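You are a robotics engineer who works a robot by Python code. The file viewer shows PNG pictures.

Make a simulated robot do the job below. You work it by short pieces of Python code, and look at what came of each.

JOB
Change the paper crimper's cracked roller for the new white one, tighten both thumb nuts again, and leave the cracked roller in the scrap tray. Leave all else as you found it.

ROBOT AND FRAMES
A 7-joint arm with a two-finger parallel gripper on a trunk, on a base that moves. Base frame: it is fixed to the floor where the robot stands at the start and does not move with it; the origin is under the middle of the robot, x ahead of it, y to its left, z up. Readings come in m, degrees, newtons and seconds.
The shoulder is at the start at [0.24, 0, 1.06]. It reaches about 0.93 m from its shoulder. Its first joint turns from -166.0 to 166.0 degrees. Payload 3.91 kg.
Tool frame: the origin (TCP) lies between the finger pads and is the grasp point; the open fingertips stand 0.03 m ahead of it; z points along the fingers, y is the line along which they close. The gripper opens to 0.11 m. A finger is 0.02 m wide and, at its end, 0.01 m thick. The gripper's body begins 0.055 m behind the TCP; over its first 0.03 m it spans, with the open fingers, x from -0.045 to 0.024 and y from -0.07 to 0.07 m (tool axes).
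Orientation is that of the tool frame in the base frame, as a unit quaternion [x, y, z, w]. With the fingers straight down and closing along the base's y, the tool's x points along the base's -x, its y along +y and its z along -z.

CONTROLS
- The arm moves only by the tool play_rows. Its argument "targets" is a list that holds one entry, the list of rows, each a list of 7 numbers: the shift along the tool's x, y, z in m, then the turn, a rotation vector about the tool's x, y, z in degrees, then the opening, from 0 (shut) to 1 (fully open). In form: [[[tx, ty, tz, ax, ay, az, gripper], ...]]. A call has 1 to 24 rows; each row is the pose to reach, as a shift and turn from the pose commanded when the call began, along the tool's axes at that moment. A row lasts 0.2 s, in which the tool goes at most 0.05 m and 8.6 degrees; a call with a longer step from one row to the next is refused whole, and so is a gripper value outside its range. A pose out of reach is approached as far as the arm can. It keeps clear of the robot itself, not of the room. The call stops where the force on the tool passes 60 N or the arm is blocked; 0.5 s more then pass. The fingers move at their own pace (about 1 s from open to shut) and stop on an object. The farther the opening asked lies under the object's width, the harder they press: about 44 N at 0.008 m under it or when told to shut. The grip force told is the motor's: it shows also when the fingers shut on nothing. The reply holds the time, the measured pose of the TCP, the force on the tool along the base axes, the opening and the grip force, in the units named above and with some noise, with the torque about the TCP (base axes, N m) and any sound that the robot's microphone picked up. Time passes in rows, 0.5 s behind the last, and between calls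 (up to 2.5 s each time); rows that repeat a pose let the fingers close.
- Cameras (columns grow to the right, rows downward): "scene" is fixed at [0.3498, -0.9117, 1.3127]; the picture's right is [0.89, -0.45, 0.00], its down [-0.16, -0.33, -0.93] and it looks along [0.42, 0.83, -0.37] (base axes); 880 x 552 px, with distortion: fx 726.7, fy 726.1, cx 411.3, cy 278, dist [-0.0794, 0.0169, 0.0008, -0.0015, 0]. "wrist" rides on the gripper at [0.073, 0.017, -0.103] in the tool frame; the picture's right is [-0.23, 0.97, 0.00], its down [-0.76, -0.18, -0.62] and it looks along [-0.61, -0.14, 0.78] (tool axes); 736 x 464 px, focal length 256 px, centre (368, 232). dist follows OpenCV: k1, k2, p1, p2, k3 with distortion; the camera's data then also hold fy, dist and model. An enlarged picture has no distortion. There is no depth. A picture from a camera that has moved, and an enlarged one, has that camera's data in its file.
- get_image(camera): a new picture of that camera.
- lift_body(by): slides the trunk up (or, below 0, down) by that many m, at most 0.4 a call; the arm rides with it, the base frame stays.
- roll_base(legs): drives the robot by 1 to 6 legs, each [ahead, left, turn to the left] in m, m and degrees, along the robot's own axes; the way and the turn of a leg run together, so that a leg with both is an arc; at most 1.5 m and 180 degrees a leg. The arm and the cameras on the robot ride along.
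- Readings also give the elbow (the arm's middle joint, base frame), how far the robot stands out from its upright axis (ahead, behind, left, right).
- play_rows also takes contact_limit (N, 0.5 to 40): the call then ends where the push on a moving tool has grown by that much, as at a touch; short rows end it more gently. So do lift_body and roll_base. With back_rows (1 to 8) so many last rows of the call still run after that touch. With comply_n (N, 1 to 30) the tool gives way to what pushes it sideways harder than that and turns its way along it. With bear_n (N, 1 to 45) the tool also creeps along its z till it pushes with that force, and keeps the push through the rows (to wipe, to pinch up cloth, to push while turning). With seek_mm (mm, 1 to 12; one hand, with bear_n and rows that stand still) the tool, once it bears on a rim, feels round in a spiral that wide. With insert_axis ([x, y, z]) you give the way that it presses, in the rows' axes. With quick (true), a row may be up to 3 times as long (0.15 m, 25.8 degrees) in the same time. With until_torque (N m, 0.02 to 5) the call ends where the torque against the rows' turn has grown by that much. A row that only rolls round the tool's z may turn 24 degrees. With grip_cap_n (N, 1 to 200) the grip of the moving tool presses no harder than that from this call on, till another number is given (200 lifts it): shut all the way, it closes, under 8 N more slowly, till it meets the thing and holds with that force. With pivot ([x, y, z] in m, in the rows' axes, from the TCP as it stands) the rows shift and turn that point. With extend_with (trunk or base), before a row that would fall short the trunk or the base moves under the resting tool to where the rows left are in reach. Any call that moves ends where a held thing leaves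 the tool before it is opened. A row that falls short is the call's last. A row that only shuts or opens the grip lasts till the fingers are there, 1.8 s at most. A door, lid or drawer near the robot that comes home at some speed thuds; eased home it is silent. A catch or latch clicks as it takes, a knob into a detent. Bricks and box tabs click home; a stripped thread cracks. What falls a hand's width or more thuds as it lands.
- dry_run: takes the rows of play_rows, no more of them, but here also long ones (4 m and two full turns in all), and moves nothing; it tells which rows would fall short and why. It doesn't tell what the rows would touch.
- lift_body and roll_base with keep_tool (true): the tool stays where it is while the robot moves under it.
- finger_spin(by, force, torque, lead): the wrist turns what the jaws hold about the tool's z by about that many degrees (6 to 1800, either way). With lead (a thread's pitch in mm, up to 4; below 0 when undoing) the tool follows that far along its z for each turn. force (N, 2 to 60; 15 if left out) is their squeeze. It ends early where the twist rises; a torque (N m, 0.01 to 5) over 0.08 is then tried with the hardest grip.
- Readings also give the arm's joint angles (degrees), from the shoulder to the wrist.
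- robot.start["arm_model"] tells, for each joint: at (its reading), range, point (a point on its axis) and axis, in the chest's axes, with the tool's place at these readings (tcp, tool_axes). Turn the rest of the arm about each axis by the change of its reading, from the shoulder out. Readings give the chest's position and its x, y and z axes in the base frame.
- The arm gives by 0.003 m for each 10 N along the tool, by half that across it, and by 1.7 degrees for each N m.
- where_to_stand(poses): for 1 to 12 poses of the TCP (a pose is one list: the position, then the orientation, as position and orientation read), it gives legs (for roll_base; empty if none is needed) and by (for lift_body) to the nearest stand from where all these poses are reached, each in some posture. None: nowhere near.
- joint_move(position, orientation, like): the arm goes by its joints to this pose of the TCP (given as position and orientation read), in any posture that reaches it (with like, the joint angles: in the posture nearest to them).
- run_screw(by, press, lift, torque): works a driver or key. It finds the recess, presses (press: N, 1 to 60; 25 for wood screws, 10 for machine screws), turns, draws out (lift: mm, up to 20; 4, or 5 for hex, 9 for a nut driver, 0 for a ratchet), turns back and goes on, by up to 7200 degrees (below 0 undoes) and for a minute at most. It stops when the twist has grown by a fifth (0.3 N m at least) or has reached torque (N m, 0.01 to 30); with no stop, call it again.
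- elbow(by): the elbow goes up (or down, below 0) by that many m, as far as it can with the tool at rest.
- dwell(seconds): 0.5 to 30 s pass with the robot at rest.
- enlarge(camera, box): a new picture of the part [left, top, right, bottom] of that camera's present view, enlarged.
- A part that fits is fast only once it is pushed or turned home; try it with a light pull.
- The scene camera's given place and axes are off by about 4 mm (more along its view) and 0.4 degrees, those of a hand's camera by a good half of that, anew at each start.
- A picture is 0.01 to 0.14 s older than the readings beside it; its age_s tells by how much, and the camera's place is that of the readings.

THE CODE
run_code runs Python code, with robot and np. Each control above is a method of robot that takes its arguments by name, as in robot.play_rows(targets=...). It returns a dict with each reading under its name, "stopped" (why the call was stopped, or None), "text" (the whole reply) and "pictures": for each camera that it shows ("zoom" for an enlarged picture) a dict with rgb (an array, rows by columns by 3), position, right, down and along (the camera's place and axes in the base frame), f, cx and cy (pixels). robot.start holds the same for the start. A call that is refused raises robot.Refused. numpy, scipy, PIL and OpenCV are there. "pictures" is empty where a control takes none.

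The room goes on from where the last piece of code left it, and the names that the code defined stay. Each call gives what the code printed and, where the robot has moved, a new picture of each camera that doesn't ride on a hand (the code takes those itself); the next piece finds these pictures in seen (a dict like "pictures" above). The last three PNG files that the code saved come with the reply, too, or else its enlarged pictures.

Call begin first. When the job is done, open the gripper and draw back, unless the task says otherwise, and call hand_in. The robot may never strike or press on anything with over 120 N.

Request:
begin()

```text
The code runs in /workdir/runs/start0.
clock: 0.0
position: [0.5282, -0.1715, 1.1382]
orientation: [0.0, 1.0, 0.0, 0.0]
force: [0.0, -0.1, -0.8]
wrist_torque: [-0.01, 0.02, 0.0]
gripper_width: 0.1098
grasp_force: 0.0
joint angles: [-33.3, 108.8, 53.8, 116.6, 54.9, 110.8, 83.9]
elbow: [0.5345, 0.1603, 1.1962]
trunk travel left (down, up): [-0.575, 0.107]
robot x, y, heading: [-0.0034, -0.0021, 0.1]
stands out: [0.612, 0.34, 0.34, 0.34]
chest position: [0.1397, 0.0002, 1.0601]
chest axes: [[1.0, 0.0, 0.0], [0.0, 1.0, 0.0], [0.0, 0.0, 1.0]]
at 0 s; pictures: scene
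```

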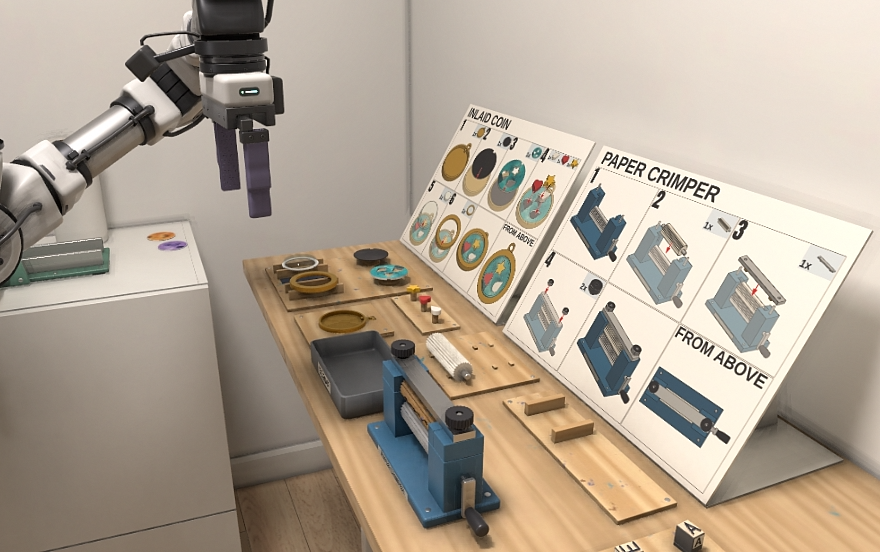

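```python
from PIL import Image
print(robot.start.keys())
print(robot.start['arm_model'])
def sv(p,name):
    Image.fromarray(p['rgb']).save(name)
r=robot.enlarge(camera='scene',box=[500,130,880,510]); sv(r['pictures']['zoom'],'a.png')
r=robot.enlarge(camera='scene',box=[290,310,560,552]); sv(r['pictures']['zoom'],'b.png')
r=robot.get_image(camera='wrist'); sv(r['pictures']['wrist'],'c.png'); print(r['text']); print({k:v for k,v in r['pictures']['wrist'].items() if k!='rgb'})
```

```text
dict_keys(['stopped', 'text', 'clock', 'position', 'orientation', 'force', 'wrist_torque', 'gripper_width', 'grasp_force', 'joint angles', 'elbow', 'trunk travel left (down, up)', 'robot x, y, heading', 'stands out', 'chest position', 'chest axes', 'pictures', 'arm_model'])
{'at': [-33.31, 108.77, 53.81, 116.58, 54.87, 110.83, 83.9], 'range': [[-164.0, 164.0], [-66.0, 124.0], [-147.0, 147.0], [2.0, 147.0], [-164.0, 164.0], [-115.0, 115.0], [-172.0, 172.0]], 'point': [[0.1, 0.0, 0.1], [0.1, 0.0, 0.0], [0.1855, 0.0562, 0.0348], [0.3949, 0.1597, 0.1356], [0.4129, 0.0568, 0.1956], [0.3885, -0.1707, 0.2827], [0.3885, -0.1707, 0.2127]], 'axis': [[0.0, 0.0, -1.0], [0.5492, -0.8357, 0.0], [0.7912, 0.52, 0.3219], [0.5413, -0.3507, -0.7642], [-0.0996, -0.9292, 0.3559], [0.9943, -0.1066, 0.0002], [0.0001, -0.0004, -1.0]], 'slides': [False, False, False, False, False, False, False], 'tcp': [0.3885, -0.1708, 0.0777], 'tool_axes': [[-1.0, 0.0002, -0.0001], [0.0002, 1.0, -0.0004], [0.0001, -0.0004, -1.0]]}
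taken
{'position': array([ 0.4563, -0.1534,  1.24  ]), 'right': array([ 2.263e-01,  9.741e-01, -4.000e-04]), 'down': array([ 0.7619, -0.1767,  0.6232]), 'along': array([ 0.607 , -0.1413, -0.782 ]), 'f': 256.0, 'cx': 368.0, 'cy': 232.0, 'age_s': 0.11}
at 0 s; pictures: a.png, b.png, c.png
```

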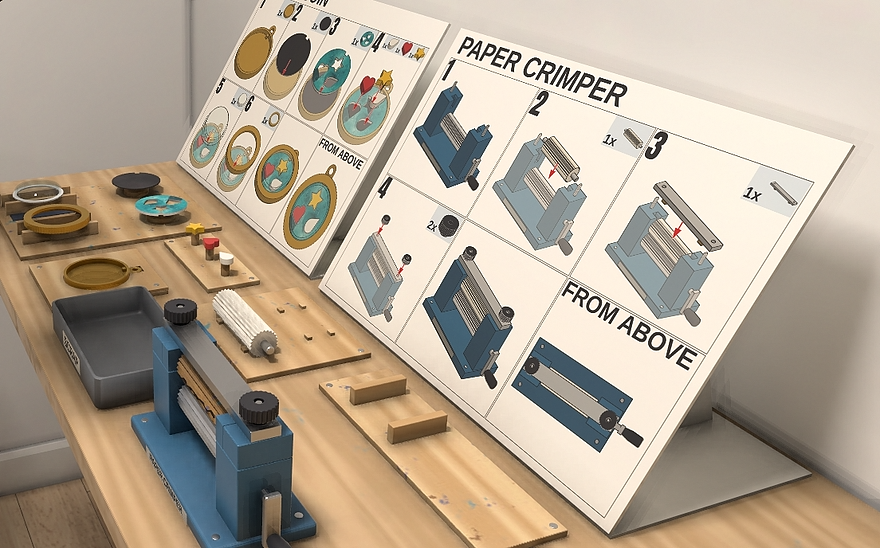

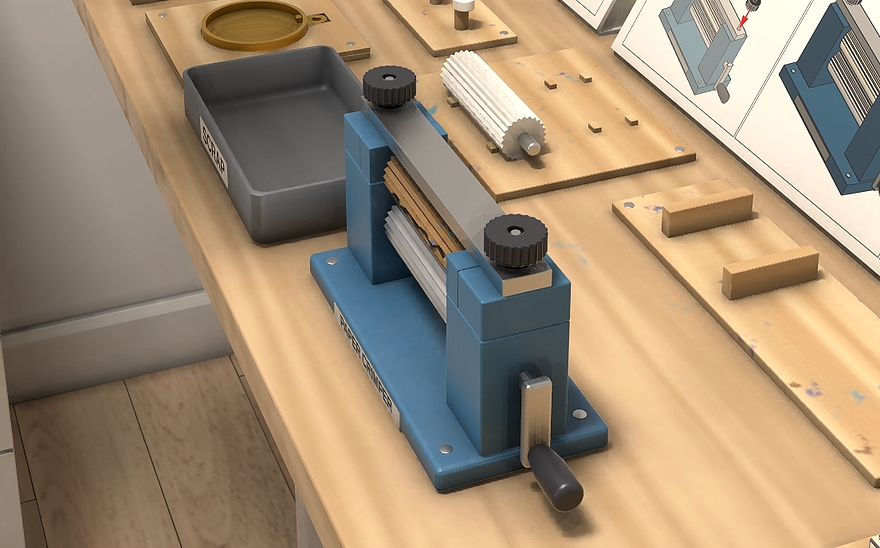

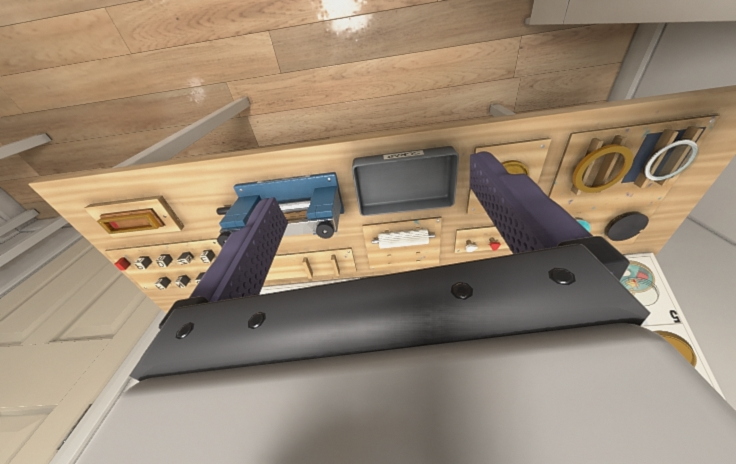

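```python
r=robot.enlarge(camera='scene',box=[550,160,800,320]); sv(r['pictures']['zoom'],'a.png')
r=robot.enlarge(camera='scene',box=[510,260,760,460]); sv(r['pictures']['zoom'],'b.png')
r=robot.enlarge(camera='wrist',box=[200,130,480,300]); sv(r['pictures']['zoom'],'c.png'); print({k:v for k,v in r['pictures']['zoom'].items() if k!='rgb'})
print({k:v for k,v in robot.start['pictures']['scene'].items() if k!='rgb'})
```

```text
{'position': array([ 0.4563, -0.1534,  1.24  ]), 'right': array([ 2.263e-01,  9.741e-01, -4.000e-04]), 'down': array([ 0.7619, -0.1767,  0.6232]), 'along': array([ 0.607 , -0.1413, -0.782 ]), 'f': 672.9, 'cx': 441.6, 'cy': 276.7, 'age_s': 0.11}
{'position': array([ 0.3498, -0.9117,  1.3127]), 'right': array([ 0.8938, -0.4485,  0.    ]), 'down': array([-0.1648, -0.3284, -0.9301]), 'along': array([ 0.4171,  0.8313, -0.3674]), 'f': 726.7, 'cx': 411.3, 'cy': 278.0, 'fy': 726.1, 'dist': array([-0.0794,  0.0169,  0.0008, -0.0015,  0.    ]), 'model': 'radial', 'age_s': 0.102}
at 0 s; pictures: a.png, b.png, c.png
```

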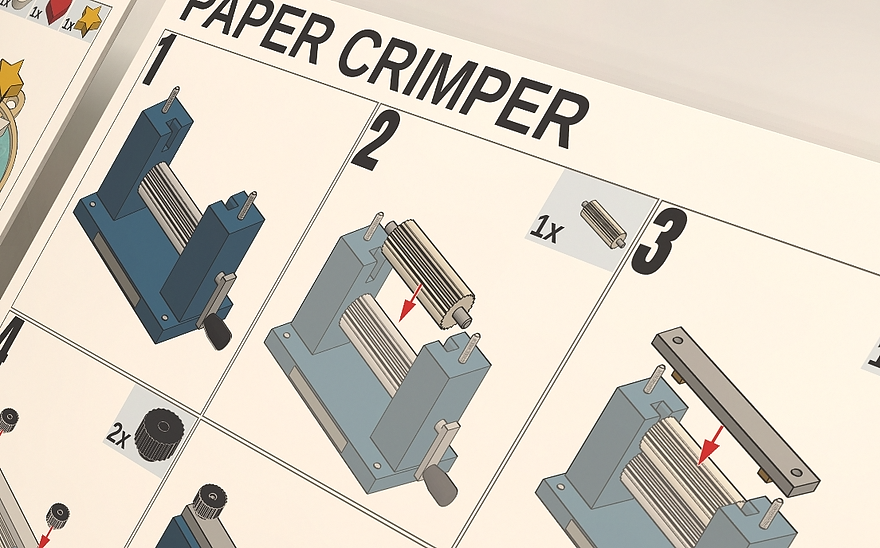

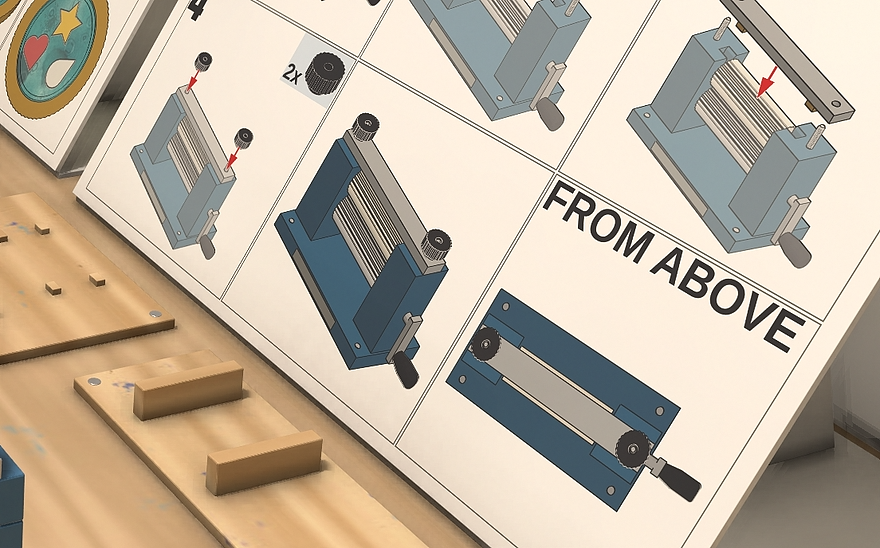

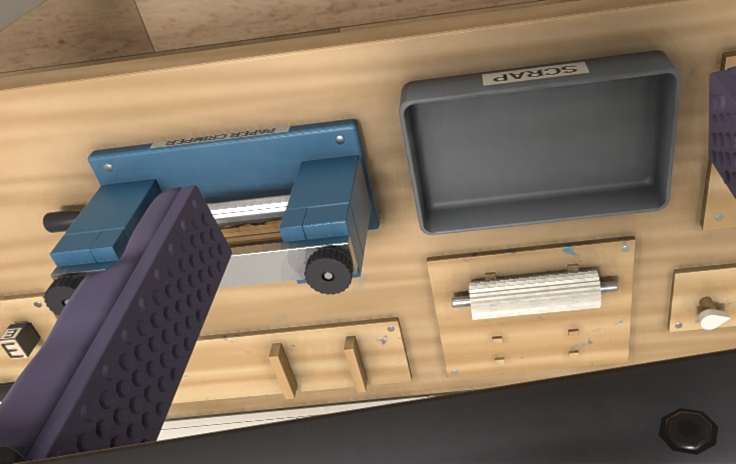

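```python
import cv2
from scipy.spatial.transform import Rotation as Rot
np.set_printoptions(precision=4,suppress=True)
def ray(p,u,v):
    if 'dist' in p and p['dist'] is not None:
        K=np.array([[p['f'],0,p['cx']],[0,p.get('fy',p['f']),p['cy']],[0,0,1.]])
        x,y=cv2.undistortPoints(np.array([[[u,v]]],float),K,np.array(p['dist']))[0,0]
    else:
        x=(u-p['cx'])/p['f'];y=(v-p['cy'])/p['f']
    d=np.array(p['along'])+x*np.array(p['right'])+y*np.array(p['down'])
    return np.array(p['position'],float),d/np.linalg.norm(d)
def tri(*rays):
    A=np.zeros((3,3));b=np.zeros(3)
    for o,d in rays:
        M=np.eye(3)-np.outer(d,d);A+=M;b+=M@o
    X=np.linalg.solve(A,b)
    return X,[round(float(np.linalg.norm(np.cross(X-o,d)))*1000,2) for o,d in rays]
def onz(p,u,v,z):
    o,d=ray(p,u,v);return o+d*(z-o[2])/d[2]
def proj(p,X):
    X=np.atleast_2d(X)-p['position']
    c=np.stack([X@p['right'],X@p['down'],X@p['along']],1)
    if 'dist' in p and p['dist'] is not None:
        K=np.array([[p['f'],0,p['cx']],[0,p.get('fy',p['f']),p['cy']],[0,0,1.]])
        return cv2.projectPoints(c,np.zeros(3),np.zeros(3),K,np.array(p['dist']))[0][:,0]
    return np.stack([p['cx']+p['f']*c[:,0]/c[:,2],p['cy']+p['f']*c[:,1]/c[:,2]],1)
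W0=r['pictures']['zoom']
S0=robot.enlarge(camera='scene',box=[290,310,560,552])['pictures']['zoom']
for n,a,b in [('nutL',(389,76),(328,276)),('nutR',(516,232),(66,300)),('screw +y',(332,261),(339,139)),('screw -y',(446,449),(108,168)),('rollerend',(534,149),(453,301)),('board screw',(679,149),(455,372)),('rest screw',(629,206),(391,329)),('tray corner',(252,194),(404,86))]:
    print(n,*tri(ray(S0,*a),ray(W0,*b)))
```

```text
nutL [ 0.6643 -0.2658  0.9514] [1.19, 1.19]
nutR [ 0.6488 -0.4164  0.9504] [0.6, 0.6]
screw +y [ 0.6334 -0.2617  0.8508] [1.09, 1.09]
screw -y [ 0.6185 -0.4154  0.8509] [1.59, 1.59]
rollerend [ 0.7774 -0.2194  0.8578] [0.12, 0.12]
board screw [ 0.8659 -0.2371  0.8446] [0.29, 0.29]
rest screw [ 0.8052 -0.2763  0.8444] [0.91, 0.91]
tray corner [ 0.6066 -0.2105  0.8676] [3.03, 3.03]
at 0 s; pictures: 008_zoom.png
```

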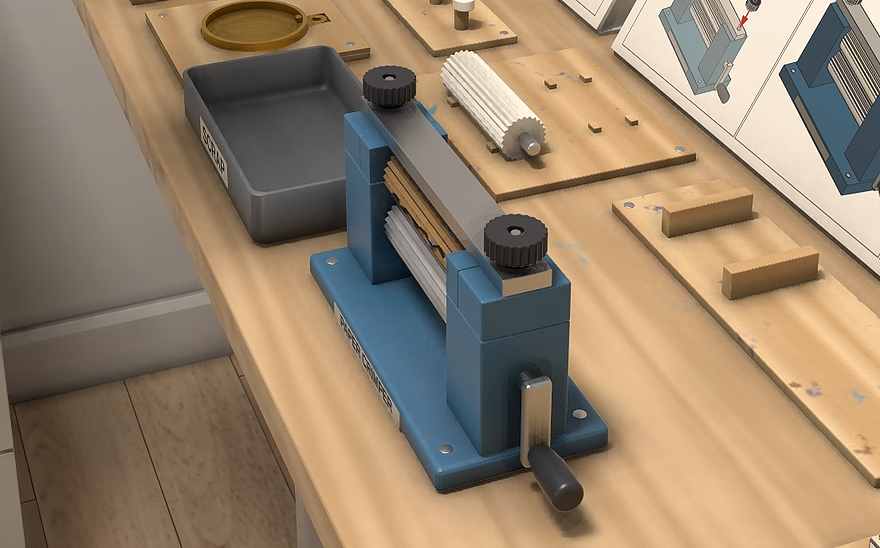

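```python
import time
last=robot.dwell(seconds=0.5)
G=1.0
def pose(r=None):
    r=r or last
    return np.array(r['position'],float),Rot.from_quat(r['orientation'])
def Rd(yaw,tilt=0):
    # fingers down, yaw about base z (0: closing along y); tilt about the tool's y
    return Rot.from_euler('z',yaw,degrees=True)*Rot.from_quat([0,1,0,0])*Rot.from_euler('y',tilt,degrees=True)
def show(r):
    p,R=pose(r); M=R.as_matrix()
    print('t',r['clock'],'p',p,'yaw %.2f'%np.degrees(np.arctan2(-M[0,1],M[1,1])),'z',M[:,2],'F',r['force'],'T',r['wrist_torque'],'w',r['gripper_width'],'g',r['grasp_force'],'stop',r['stopped'])
def rows(rs,**k):
    global last,G
    last=robot.play_rows(targets=[[list(map(float,x)) for x in rs]],**k)
    G=rs[-1][6]
    return last
def plan(p,R,g=None,step=0.03,ang=7,hold=0):
    p0,R0=pose()
    g=G if g is None else g
    d=R0.inv().apply(np.array(p)-p0); rv=np.degrees((R0.inv()*R).as_rotvec())
    n=max(1,int(np.ceil(max(np.linalg.norm(d)/step,np.linalg.norm(rv)/ang))))
    return [list(d*i/n)+list(rv*i/n)+[g] for i in range(1,n+1)]+[list(d)+list(rv)+[g]]*hold
def go(p,R=None,g=None,step=0.03,ang=7,hold=0,quiet=False,**k):
    if R is None: R=pose()[1]
    while True:
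        rs=plan(p,R,g,step,ang,hold)
        r=rows(rs[:24],**k)
        if len(rs)<=24 or r['stopped']: break
    if not quiet or r['stopped']: show(r)
    return r
def wr(name=None,box=None):
    if box is None: p=robot.get_image(camera='wrist')['pictures']['wrist']
    else: p=robot.enlarge(camera='wrist',box=box)['pictures']['zoom']
    if name: sv(p,name)
    return p
def sc(name,box):
    p=robot.enlarge(camera='scene',box=box)['pictures']['zoom']; sv(p,name); return p
r=go([0.62,-0.34,1.10],Rd(-5.8)); print(r['text'])
W1=wr('a.png')
```

```text
t 2.4 p [ 0.6207 -0.3394  1.1002] yaw -5.84 z [ 0.002  -0.0001 -1.    ] F [0.1, -0.6, 0.7] T [-0.01, 0.0, 0.02] w 0.1098 g 0.1 stop None
clock: 2.4
position: [0.6207, -0.3394, 1.1002]
orientation: [0.051, 0.999, 0.0, 0.001]
force: [0.1, -0.6, 0.7]
wrist_torque: [-0.01, 0.0, 0.02]
gripper_width: 0.1098
grasp_force: 0.1
joint angles: [-6.6, 112.2, 75.1, 88.3, 67.7, 104.4, 98.4]
elbow: [0.5694, 0.0051, 1.2062]
joints allow a turn about the tool's z of: [70.0, -270.0]
trunk travel left (down, up): [-0.575, 0.107]
robot x, y, heading: [-0.0034, -0.0021, 0.1]
stands out: [0.671, 0.34, 0.34, 0.41]
chest position: [0.1405, 0.0002, 1.059]
chest axes: [[1.0, 0.0001, 0.0], [-0.0001, 1.0, -0.0002], [0.0, 0.0002, 1.0]]
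at 2 s; pictures: scene, a.png
```

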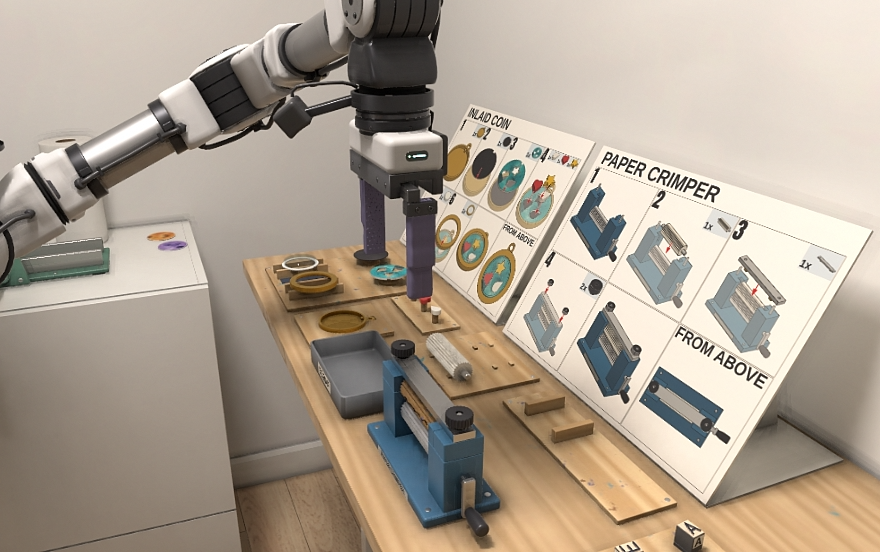

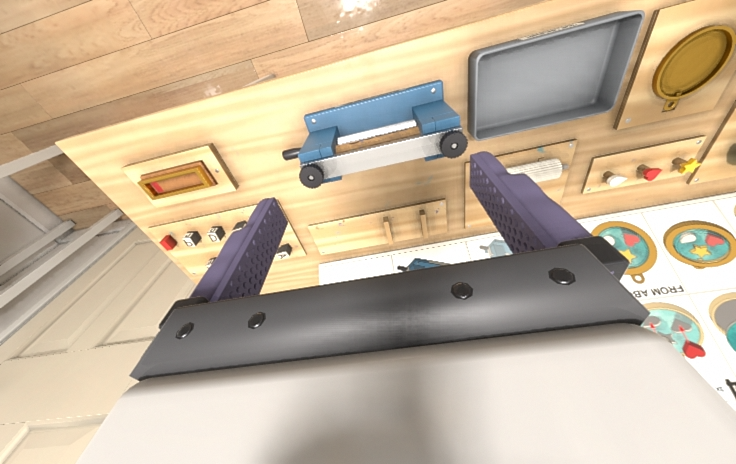

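```python
W1=wr('a.png',[270,70,490,210])
W1b=wr('b.png',[290,170,470,280])
go([0.64,-0.34,1.02],Rd(-5.8))
W2=wr('c.png',[210,90,550,300])
```

```text
t 3.5 p [ 0.6358 -0.3393  1.0197] yaw -5.84 z [ 0.0021  0.0019 -1.    ] F [0.3, 0.9, 0.3] T [0.01, 0.0, 0.0] w 0.1098 g 0.1 stop None
at 3 s; pictures: scene, a.png, b.png, c.png
```

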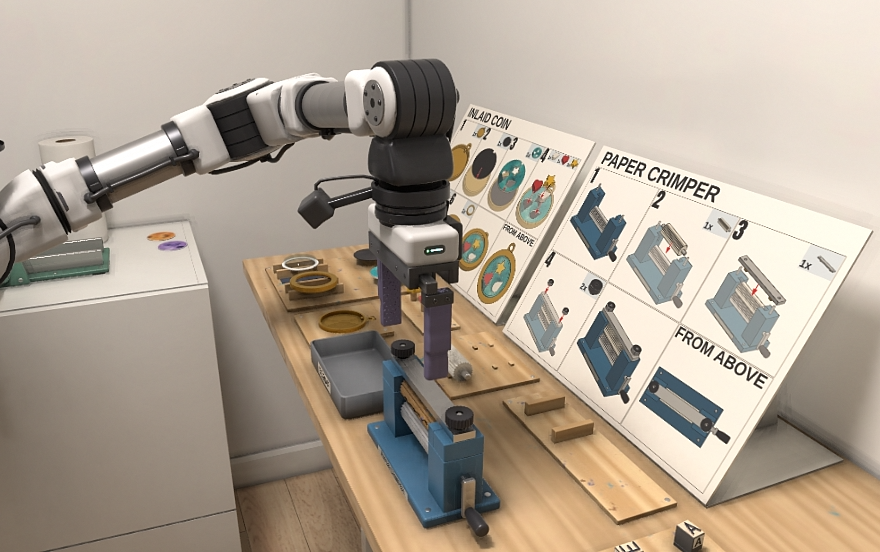

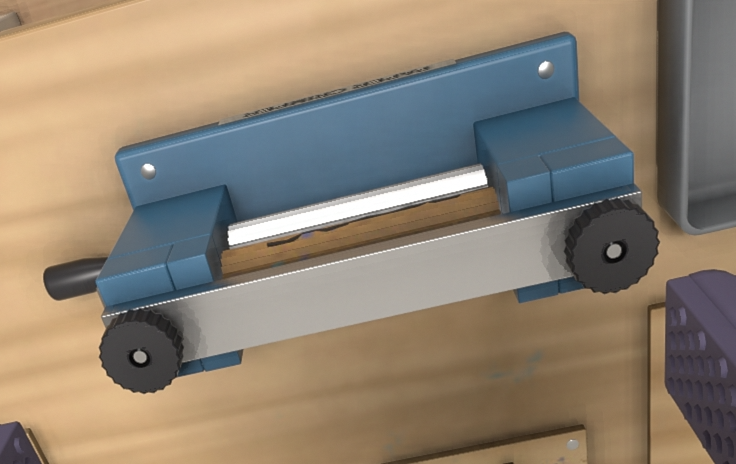

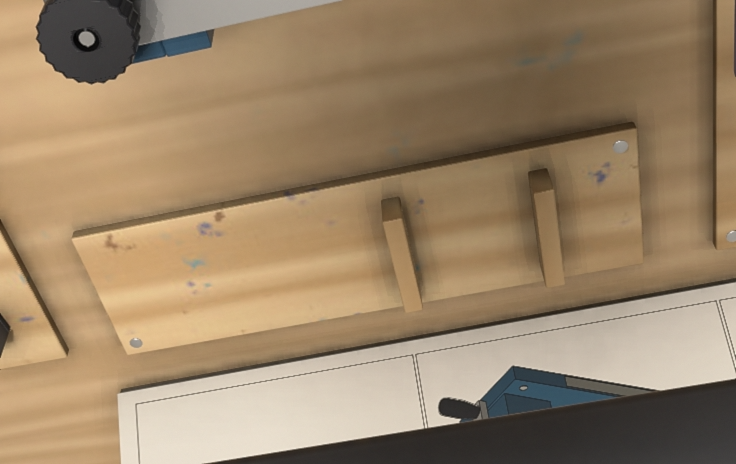

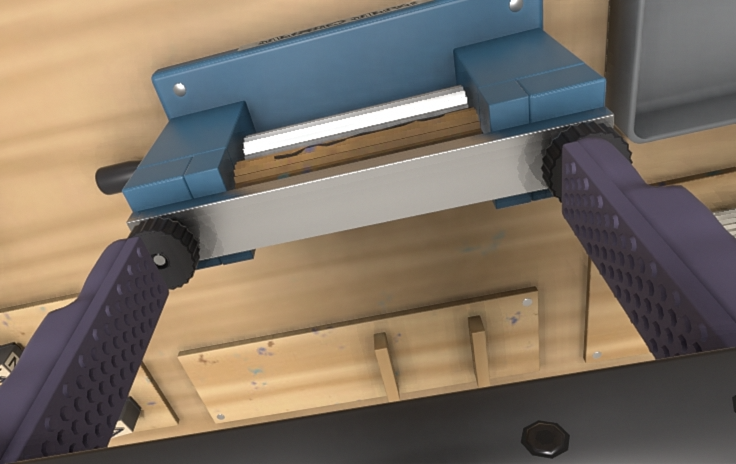

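```python
last=robot.dwell(seconds=1); print(last['text'])
W2=wr('c.png',[210,90,550,300]); print(W2['position'])
go([0.64,-0.34,1.06],Rd(-5.8),hold=2)
r=go([0.657,-0.36,1.06],Rd(84.2),hold=2); print(r['text'])
W3=wr('a.png')
```

```text
clock: 4.5
position: [0.6358, -0.3394, 1.0201]
orientation: [0.051, 0.999, 0.001, 0.001]
force: [0.2, -0.3, 0.3]
mean force: [-0.19, -0.28, -0.12]
wrist_torque: [0.0, 0.01, 0.01]
gripper_width: 0.1098
grasp_force: 0.1
joint angles: [-7.9, 106.0, 80.6, 92.8, 73.5, 98.3, 98.4]
elbow: [0.5861, 0.0147, 1.1587]
trunk travel left (down, up): [-0.575, 0.107]
robot x, y, heading: [-0.0034, -0.0021, 0.1]
stands out: [0.684, 0.34, 0.34, 0.411]
chest position: [0.1405, 0.0001, 1.059]
chest axes: [[1.0, 0.0, 0.0], [0.0, 1.0, 0.0], [0.0, 0.0, 1.0]]
[ 0.5649 -0.3158  1.1224]
t 5.3 p [ 0.641  -0.3399  1.059 ] yaw -5.84 z [ 0.002  -0.0001 -1.    ] F [-0.4, 0.5, -0.1] T [0.02, 0.03, -0.02] w 0.1098 g 0.1 stop None
t 8.4 p [ 0.6607 -0.3604  1.0612] yaw 84.32 z [-0.0073 -0.0039 -1.    ] F [0.1, 0.0, 0.0] T [-0.01, -0.01, 0.01] w 0.1098 g 0.0 stop None
clock: 8.4
position: [0.6607, -0.3604, 1.0612]
orientation: [-0.671, 0.741, 0.001, -0.004]
force: [0.1, 0.0, 0.0]
mean force: [-0.1, -0.23, 0.27]
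wrist_torque: [-0.01, -0.01, 0.01]
gripper_width: 0.1098
grasp_force: 0.0
joint angles: [-3.6, 114.0, 86.4, 81.7, 66.2, 96.5, 15.3]
elbow: [0.5684, -0.0152, 1.2104]
joints allow a turn about the tool's z of: [160.0, -190.0]
trunk travel left (down, up): [-0.575, 0.107]
robot x, y, heading: [-0.0034, -0.0021, 0.1]
stands out: [0.732, 0.34, 0.34, 0.459]
chest position: [0.14, 0.0007, 1.0611]
chest axes: [[1.0, 0.0, 0.0001], [0.0, 1.0, 0.0], [-0.0001, 0.0, 1.0]]
at 8 s; pictures: scene, c.png, a.png
```

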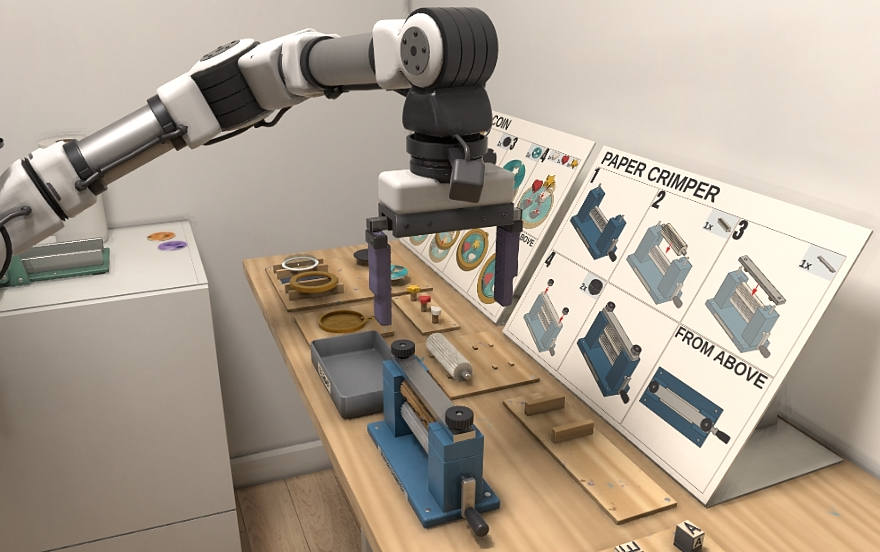

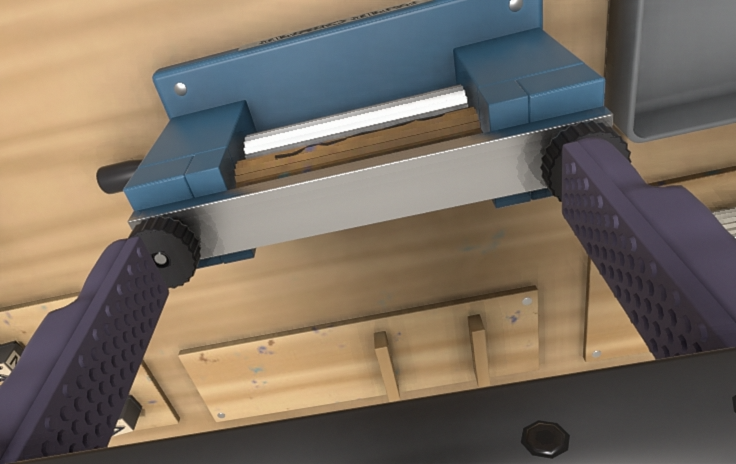

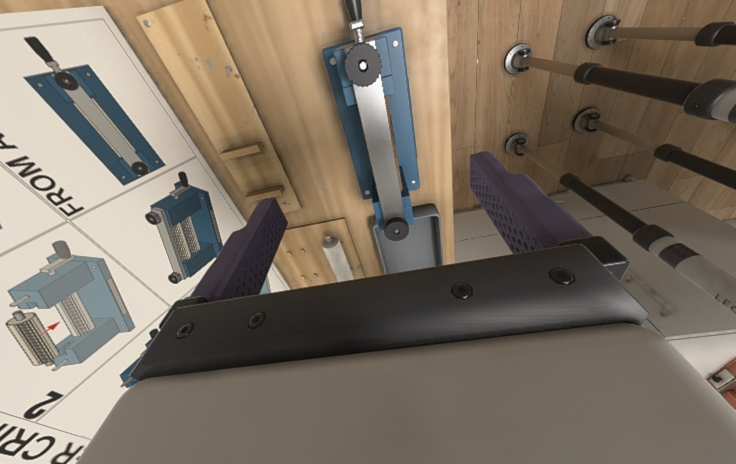

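```python
def fine(p,R,g=None,tol=0.0004,atol=0.2,n=5,quiet=False,**k):
    for i in range(n):
        p0,R0=pose()
        e=np.linalg.norm(np.array(p)-p0); a=np.degrees((R0.inv()*R).magnitude())
        if e<tol and a<atol and (g is None or g==G): break
        r=go(p,R,g,hold=1,quiet=True,**k)
        if not quiet: print('  err',(pose()[0]-np.array(p))*1000,'ang %.2f'%np.degrees((pose()[1].inv()*R).magnitude()))
        if r['stopped']: break
    show(last); return last
fine([0.657,-0.36,1.06],Rd(84.2))
W3a=wr('a.png',[300,20,428,100])
W3b=wr('b.png',[335,180,463,260])
```

```text
err [ 1.2 -0.7 -1.1] ang 0.40
  err [-1.5  0.6  1. ] ang 0.46
  err [-0.4 -0.5 -0.6] ang 0.36
  err [-0.6 -0.4 -0.8] ang 0.43
  err [-0.1  2.8  0.4] ang 0.50
t 11.4 p [ 0.6569 -0.3572  1.0604] yaw 84.00 z [-0.0059 -0.0054 -1.    ] F [-0.6, 0.0, 0.0] T [0.01, 0.0, 0.01] w 0.1098 g 0.0 stop None
at 11 s; pictures: scene, a.png, b.png
```

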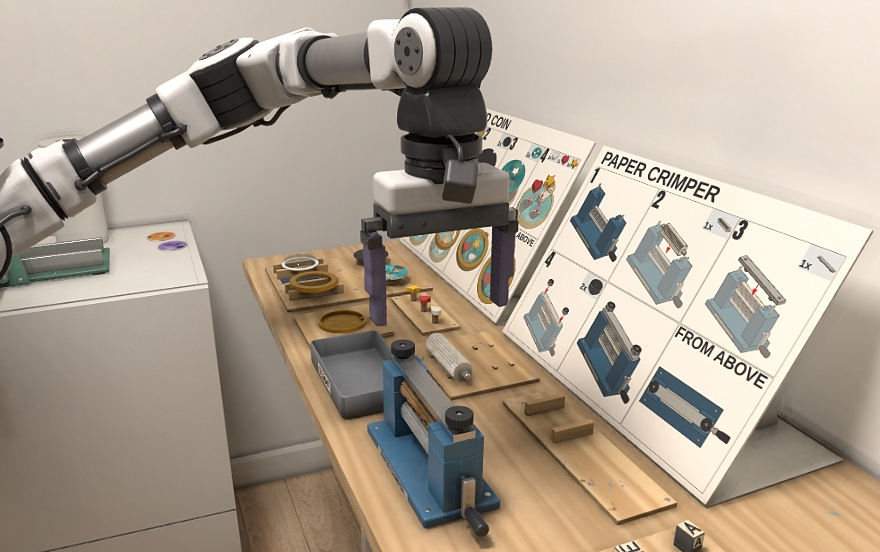

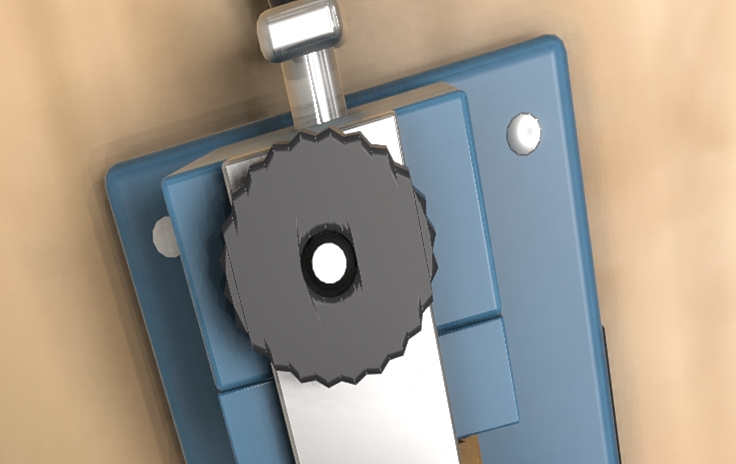

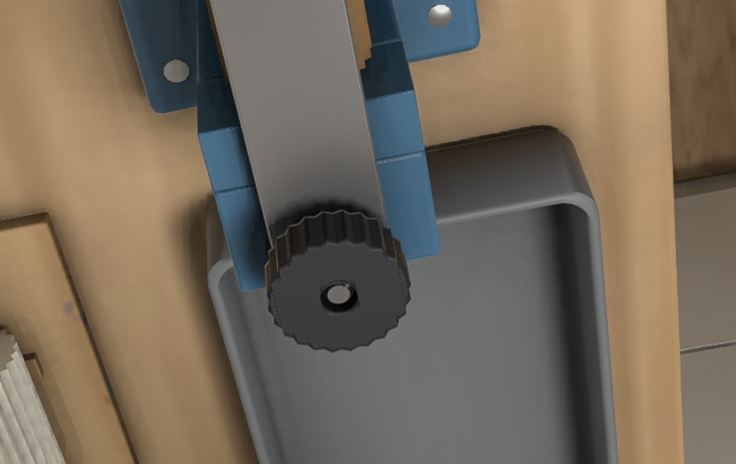

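```python
XR,e=tri(ray(W1,140,357),ray(W2,160,259),ray(W3a,329,263));print('R',XR,e)
XL,e=tri(ray(W1,614,251),ray(W3b,339,294),ray(W0,328,276));print('L',XL,e)
print(tri(ray(W1,149,171),ray(W2,180,89),ray(W3a,524,133)))
print(tri(ray(W1,546,69),ray(W2,515,4),ray(W3b,439,15)))
def s2(r):
    p,R=pose(r); print(p, R.as_matrix()[:,2], r['joint angles'], r['chest position'])
for i in range(2):
    s2(rows([[0,0,0,0,0,0,1]]*3))
for i in range(5):
    s2(rows([[0.0005,0,0,0,0,0,1]]*2))
for i in range(5):
    s2(rows([[-0.0005,0,0,0,0,0,1]]*2))
for i in range(4):
    s2(rows([[0,0.0005,0,0,0,0,1]]*2))
for i in range(4):
    s2(rows([[0,-0.0005,0,0,0,0,1]]*2))
```

```text
R [ 0.6457 -0.4118  0.957 ] [1.29, 0.51, 1.67]
L [ 0.661  -0.2645  0.9559] [0.64, 1.9, 1.3]
(array([ 0.6145, -0.4109,  0.8612]), [1.52, 0.7, 1.93])
(array([ 0.6298, -0.2608,  0.8602]), [1.42, 0.92, 1.47])
[ 0.6567 -0.3574  1.0604] [-0.0073 -0.0039 -1.    ] [-4.0, 114.0, 86.1, 82.6, 66.1, 96.3, 15.3] [0.1401, 0.0007, 1.0611]
[ 0.6568 -0.3574  1.0604] [-0.0073 -0.0039 -1.    ] [-4.0, 114.0, 86.1, 82.6, 66.1, 96.3, 15.3] [0.1401, 0.0007, 1.0611]
[ 0.6568 -0.3574  1.0604] [-0.0073 -0.0039 -1.    ] [-4.0, 114.0, 86.1, 82.6, 66.1, 96.3, 15.3] [0.1401, 0.0007, 1.0611]
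[ 0.6573 -0.362   1.0607] [-0.0073 -0.0039 -1.    ] [-3.8, 114.0, 86.2, 82.3, 66.1, 96.4, 15.3] [0.1401, 0.0007, 1.0611]
[ 0.6575 -0.3618  1.0606] [-0.0073 -0.0039 -1.    ] [-3.8, 114.0, 86.2, 82.3, 66.1, 96.4, 15.3] [0.1401, 0.0007, 1.0611]
[ 0.6561 -0.3625  1.0601] [-0.0073 -0.0039 -1.    ] [-3.6, 114.1, 86.2, 82.2, 66.1, 96.4, 15.3] [0.1401, 0.0007, 1.0611]
[ 0.6562 -0.3624  1.0601] [-0.0073 -0.0039 -1.    ] [-3.6, 114.1, 86.2, 82.2, 66.1, 96.4, 15.3] [0.1401, 0.0007, 1.0611]
[ 0.6567 -0.3622  1.0599] [-0.0073 -0.0039 -1.    ] [-3.6, 114.0, 86.2, 82.3, 66.1, 96.4, 15.3] [0.1401, 0.0007, 1.0611]
[ 0.6569 -0.3609  1.0612] [-0.0073 -0.0039 -1.    ] [-3.8, 114.0, 86.2, 82.3, 66.1, 96.4, 15.3] [0.1401, 0.0007, 1.0611]
[ 0.6584 -0.3605  1.0618] [-0.0073 -0.0039 -1.    ] [-3.8, 114.1, 86.1, 82.3, 66.1, 96.4, 15.4] [0.1401, 0.0007, 1.0611]
[ 0.6584 -0.3605  1.0619] [-0.0073 -0.0039 -1.    ] [-3.8, 114.1, 86.1, 82.3, 66.1, 96.4, 15.4] [0.1401, 0.0007, 1.0611]
[ 0.6582 -0.36    1.0623] [-0.0073 -0.0039 -1.    ] [-3.9, 114.1, 86.1, 82.3, 66.1, 96.4, 15.4] [0.1401, 0.0007, 1.0611]
[ 0.6568 -0.3605  1.0612] [-0.0059 -0.0053 -1.    ] [-4.0, 114.1, 86.0, 82.5, 66.0, 96.4, 15.3] [0.1401, 0.0007, 1.0611]
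[ 0.6571 -0.3597  1.0598] [-0.0073 -0.0039 -1.    ] [-4.0, 114.0, 86.1, 82.6, 66.1, 96.3, 15.3] [0.1401, 0.0007, 1.0611]
[ 0.6548 -0.3593  1.0596] [-0.0073 -0.0039 -1.    ] [-4.0, 114.0, 86.1, 82.8, 66.1, 96.3, 15.1] [0.1401, 0.0007, 1.0611]
[ 0.6549 -0.3593  1.0596] [-0.0073 -0.0039 -1.    ] [-4.0, 114.0, 86.1, 82.8, 66.1, 96.3, 15.1] [0.1401, 0.0007, 1.0611]
[ 0.6564 -0.359   1.0617] [-0.0073 -0.0039 -1.    ] [-4.1, 114.1, 86.0, 82.7, 66.0, 96.4, 15.2] [0.1401, 0.0007, 1.0611]
[ 0.6564 -0.3591  1.0617] [-0.0073 -0.0039 -1.    ] [-4.1, 114.1, 86.0, 82.7, 66.0, 96.4, 15.2] [0.1401, 0.0007, 1.0611]
[ 0.6563 -0.3604  1.0618] [-0.0073 -0.0039 -1.    ] [-4.0, 114.1, 86.1, 82.5, 66.1, 96.4, 15.4] [0.1401, 0.0007, 1.0611]
[ 0.6563 -0.3603  1.0618] [-0.0073 -0.0039 -1.    ] [-4.0, 114.1, 86.1, 82.5, 66.1, 96.4, 15.4] [0.1401, 0.0007, 1.0611]
at 22 s; pictures: scene
```

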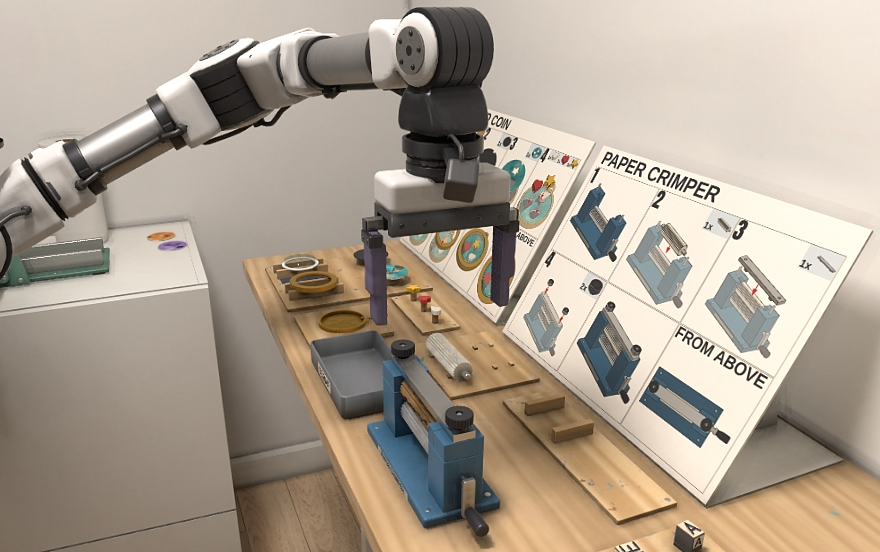

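```python
def s2(r):
    p,R=pose(r); print(p, np.degrees((Rd(84.2).inv()*R).as_rotvec()).round(2), r['joint angles'])
s2(last)
for i in range(4): s2(rows([[0,0,0,0.3,0,0,1]]*2))
print()
for i in range(4): s2(rows([[0,0,0,-0.3,0,0,1]]*2))
print()
s2(rows([[0,0,0,2,0,0,1]]*2)); s2(rows([[0,0,0,-2,0,0,1]]*2))
s2(rows([[0,0,0,0,2,0,1]]*2)); s2(rows([[0,0,0,0,-2,0,1]]*2))
print()
for i in range(3):
    s2(rows([[0,0,-0.005*k,0,0,0,1] for k in (1,2,3,4,4)])); s2(rows([[0,0,0.005*k,0,0,0,1] for k in (1,2,3,4,4)]))
print()
s2(rows([[0,0,-0.005*k,0,0,0,1] for k in (1,2,3,4,4)],contact_limit=10)); s2(rows([[0,0,0.005*k,0,0,0,1] for k in (1,2,3,4,4)],contact_limit=10))
```

```text
[ 0.6563 -0.3603  1.0618] [-0.39  0.26  0.28] [-4.0, 114.1, 86.1, 82.5, 66.1, 96.4, 15.4]
[ 0.6563 -0.3603  1.0618] [-0.39  0.26  0.28] [-4.0, 114.1, 86.1, 82.5, 66.1, 96.4, 15.4]
[ 0.6559 -0.3604  1.0619] [ 0.32 -0.02  0.36] [-4.0, 114.3, 86.2, 82.9, 66.4, 96.3, 15.1]
[ 0.6558 -0.3602  1.0617] [0.74 0.21 0.36] [-4.2, 114.4, 86.1, 83.4, 66.7, 95.9, 14.9]
[ 0.6568 -0.3607  1.0619] [0.83 0.28 0.36] [-4.1, 114.4, 86.2, 83.1, 66.8, 95.9, 15.0]

[ 0.6561 -0.3604  1.0617] [0.83 0.28 0.36] [-4.2, 114.4, 86.1, 83.3, 66.8, 95.9, 14.9]
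[ 0.6558 -0.3602  1.0617] [0.25 0.07 0.2 ] [-4.0, 114.3, 86.2, 82.9, 66.4, 96.2, 15.1]
[ 0.6558 -0.3602  1.0616] [0.25 0.07 0.2 ] [-4.0, 114.3, 86.2, 82.9, 66.5, 96.3, 15.1]
[ 0.6563 -0.36    1.0615] [-0.31  0.34  0.36] [-4.1, 114.1, 86.1, 82.6, 66.1, 96.4, 15.3]

[ 0.6586 -0.3598  1.0612] [1.88 0.31 0.36] [-4.6, 114.7, 86.1, 84.2, 67.5, 95.1, 14.6]
[ 0.6573 -0.3578  1.0606] [-0.16  0.01  0.36] [-4.1, 114.2, 86.1, 82.7, 66.2, 96.5, 15.3]
[ 0.657  -0.3589  1.0604] [-0.29  2.21  0.2 ] [-5.1, 113.6, 85.2, 83.5, 66.0, 95.0, 15.2]
[ 0.6576 -0.3585  1.0602] [-0.15  0.33  0.28] [-4.2, 114.1, 86.0, 82.7, 66.2, 96.3, 15.3]

[ 0.6572 -0.3581  1.0811] [-0.15  0.33  0.28] [-3.6, 115.4, 85.1, 80.9, 65.3, 98.0, 15.9]
[ 0.6577 -0.3587  1.0604] [-0.15  0.33  0.28] [-4.1, 114.1, 86.0, 82.8, 66.3, 96.3, 15.2]
[ 0.6574 -0.3586  1.0813] [-0.15  0.33  0.28] [-3.7, 115.5, 84.9, 80.9, 65.2, 98.1, 15.9]
[ 0.6573 -0.3583  1.0608] [-0.15  0.33  0.28] [-4.1, 114.0, 86.0, 82.7, 66.3, 96.3, 15.2]
[ 0.6565 -0.3596  1.0801] [-0.15  0.33  0.28] [-3.5, 115.4, 85.0, 80.7, 65.3, 98.2, 16.0]
[ 0.6577 -0.3601  1.061 ] [-0.15  0.33  0.28] [-4.1, 114.0, 86.0, 82.8, 66.4, 96.3, 15.1]

[ 0.6555 -0.3597  1.0803] [-0.15  0.33  0.28] [-3.6, 115.3, 84.9, 80.9, 65.4, 98.1, 15.8]
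[ 0.6574 -0.3601  1.0602] [-0.15  0.33  0.28] [-4.0, 114.0, 85.9, 82.8, 66.4, 96.3, 15.0]
at 39 s; pictures: scene
```

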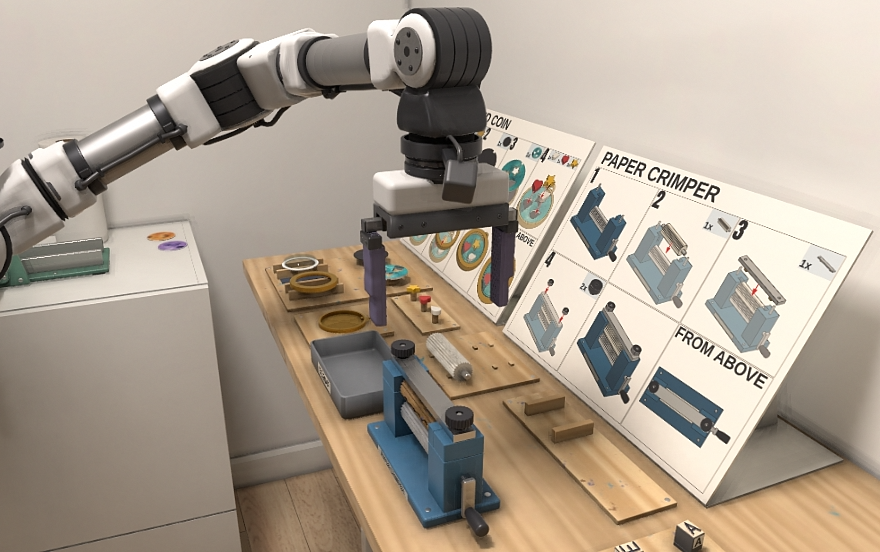

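```python
Cp=np.array([0.6570,-0.3598,1.0608]); CR=Rd(84.2)*Rot.from_rotvec(np.radians([-0.2,0.2,0.28]))
def sync():
    global Cp,CR
    Cp,CR=pose()
def rows(rs,**k):
    global last,G,Cp,CR
    last=robot.play_rows(targets=[[list(map(float,x)) for x in rs]],**k)
    G=rs[-1][6]
    if last['stopped'] or any(x in k for x in ('bear_n','comply_n','seek_mm','pivot')):
        sync()
    else:
        Cp=Cp+CR.apply(rs[-1][:3]); CR=CR*Rot.from_rotvec(np.radians(rs[-1][3:6]))
    return last
def plan(p,R,g=None,step=0.03,ang=7,hold=0):
    p0,R0=Cp,CR
    g=G if g is None else g
    d=R0.inv().apply(np.array(p)-p0); rv=np.degrees((R0.inv()*R).as_rotvec())
    n=max(1,int(np.ceil(max(np.linalg.norm(d)/step,np.linalg.norm(rv)/ang))))
    return [list(d*i/n)+list(rv*i/n)+[g] for i in range(1,n+1)]+[list(d)+list(rv)+[g]]*hold
def adapt(k=0.4):
    global Cp,CR
    p,R=pose(); Cp=Cp+k*(p-Cp); CR=CR*Rot.from_rotvec(k*(CR.inv()*R).as_rotvec())
def go(p,R=None,g=None,step=0.03,ang=7,hold=1,quiet=False,ad=0,**k):
    if R is None: R=CR
    while True:
        rs=plan(p,R,g,step,ang,hold)
        r=rows(rs[:24],**k)
        if len(rs)<=24 or r['stopped']: break
    if not quiet or r['stopped']: show(r); print('   err mm',((pose()[0]-np.array(p))*1000).round(1),'deg',np.degrees((R.inv()*pose()[1]).as_rotvec()).round(2))
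    if ad and not r['stopped']: adapt(ad)
    return r
views=[]
for p,yaw,tilt in [([0.70,-0.30,1.05],84,0),([0.62,-0.25,1.07],84,-20),([0.68,-0.26,1.04],130,0),([0.66,-0.38,1.04],120,15),([0.66,-0.34,1.04],45,0),([0.72,-0.30,1.07],20,-15),([0.68,-0.25,1.04],-20,0),([0.68,-0.38,1.04],-45,0),([0.66,-0.34,1.06],-6,20),([0.72,-0.22,1.05],-6,0),([0.70,-0.34,1.05],-6,0)]:
    r=go(p,Rd(yaw,tilt),hold=2,ad=0.3)
    if r['stopped']: break
    v=wr(None,[168,10,568,262]); v['pose']=pose(); views.append(v)
    pp,RR=pose(); print('     cam in tool',RR.inv().apply(v['position']-pp))
sv(views[2],'a.png');sv(views[9],'b.png');sv(views[10],'c.png')
```

```text
t 39.9 p [ 0.7005 -0.2991  1.049 ] yaw 84.32 z [-0.0028  0.0001 -1.    ] F [0.4, 0.5, -0.4] T [0.0, 0.02, 0.01] w 0.1098 g 0.0 stop None
   err mm [ 0.5  0.9 -1. ] deg [-0.16  0.01 -0.32]
     cam in tool [ 0.0726  0.0173 -0.104 ]
t 41.3 p [ 0.6219 -0.2494  1.0709] yaw 84.18 z [ 0.0326  0.3374 -0.9408] F [0.0, 0.2, 0.1] T [0.01, 0.03, 0.01] w 0.1098 g 0.0 stop None
   err mm [1.9 0.6 0.9] deg [-0.16  0.19 -0.13]
     cam in tool [ 0.0725  0.0174 -0.1027]
t 43.6 p [ 0.6799 -0.2602  1.0404] yaw 129.84 z [ 0.0036 -0.0017 -1.    ] F [-0.1, 0.0, -0.2] T [0.01, -0.04, -0.01] w 0.1098 g 0.0 stop None
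   err mm [-0.1 -0.2  0.4] deg [0.1  0.21 0.16]
     cam in tool [ 0.0728  0.0174 -0.1034]
t 45.2 p [ 0.6589 -0.3792  1.0406] yaw 120.26 z [ 0.1294 -0.2207 -0.9667] F [0.4, 0.1, -0.1] T [-0.02, -0.02, 0.02] w 0.1098 g 0.1 stop None
   err mm [-1.1  0.8  0.6] deg [ 0.1  -0.18 -0.24]
     cam in tool [ 0.073   0.0178 -0.1017]
t 47.8 p [ 0.6604 -0.3422  1.04  ] yaw 44.92 z [-0.0045  0.0003 -1.    ] F [0.2, 0.3, 0.4] T [0.0, 0.02, -0.02] w 0.1098 g 0.0 stop None
   err mm [ 0.4 -2.2  0. ] deg [-0.19  0.17  0.08]
     cam in tool [ 0.0734  0.0183 -0.103 ]
t 49.5 p [ 0.7197 -0.2999  1.0691] yaw 20.01 z [ 0.2456  0.0916 -0.965 ] F [0.0, -0.6, -0.6] T [-0.02, 0.0, 0.01] w 0.1098 g 0.2 stop None
   err mm [-0.3  0.1 -0.9] deg [-0.12 -0.2   0.03]
     cam in tool [ 0.073   0.0187 -0.1031]
t 51.5 p [ 0.6801 -0.25    1.0397] yaw -20.04 z [ 0.0003  0.002  -1.    ] F [-0.6, -0.7, 0.2] T [0.01, 0.0, 0.01] w 0.1098 g 0.1 stop None
   err mm [ 0.1  0.  -0.3] deg [-0.11  0.02  0.04]
     cam in tool [ 0.0737  0.0178 -0.1029]
t 53.1 p [ 0.6797 -0.3798  1.0392] yaw -45.18 z [ 0.0026  0.0011 -1.    ] F [0.3, 0.0, -0.5] T [-0.01, 0.04, -0.03] w 0.1098 g 0.1 stop None
   err mm [-0.3  0.2 -0.8] deg [-0.15 -0.06  0.18]
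     cam in tool [ 0.0745  0.0186 -0.1027]
t 54.9 p [ 0.6597 -0.3385  1.0608] yaw -5.80 z [-0.3376  0.0329 -0.9407] F [0.7, 0.4, -0.1] T [0.02, 0.01, 0.02] w 0.1098 g 0.1 stop None
   err mm [-0.3  1.5  0.8] deg [ 0.15 -0.17 -0.16]
     cam in tool [ 0.0726  0.0154 -0.1022]
t 56.5 p [ 0.7186 -0.2197  1.049 ] yaw -5.96 z [-0.002   0.0001 -1.    ] F [1.1, 0.4, -0.5] T [0.01, 0.0, 0.05] w 0.1098 g 0.1 stop None
   err mm [-1.4  0.3 -1. ] deg [ 0.01  0.11 -0.04]
     cam in tool [ 0.0723  0.0174 -0.1038]
t 57.9 p [ 0.7022 -0.339   1.0522] yaw -5.84 z [-0.002   0.0001 -1.    ] F [0.5, -0.3, -0.6] T [-0.01, -0.01, -0.02] w 0.1098 g 0.0 stop None
   err mm [2.2 1.  2.2] deg [ 0.01  0.11 -0.16]
     cam in tool [ 0.0744  0.019  -0.1016]
at 58 s; pictures: scene, a.png, b.png, c.png
```

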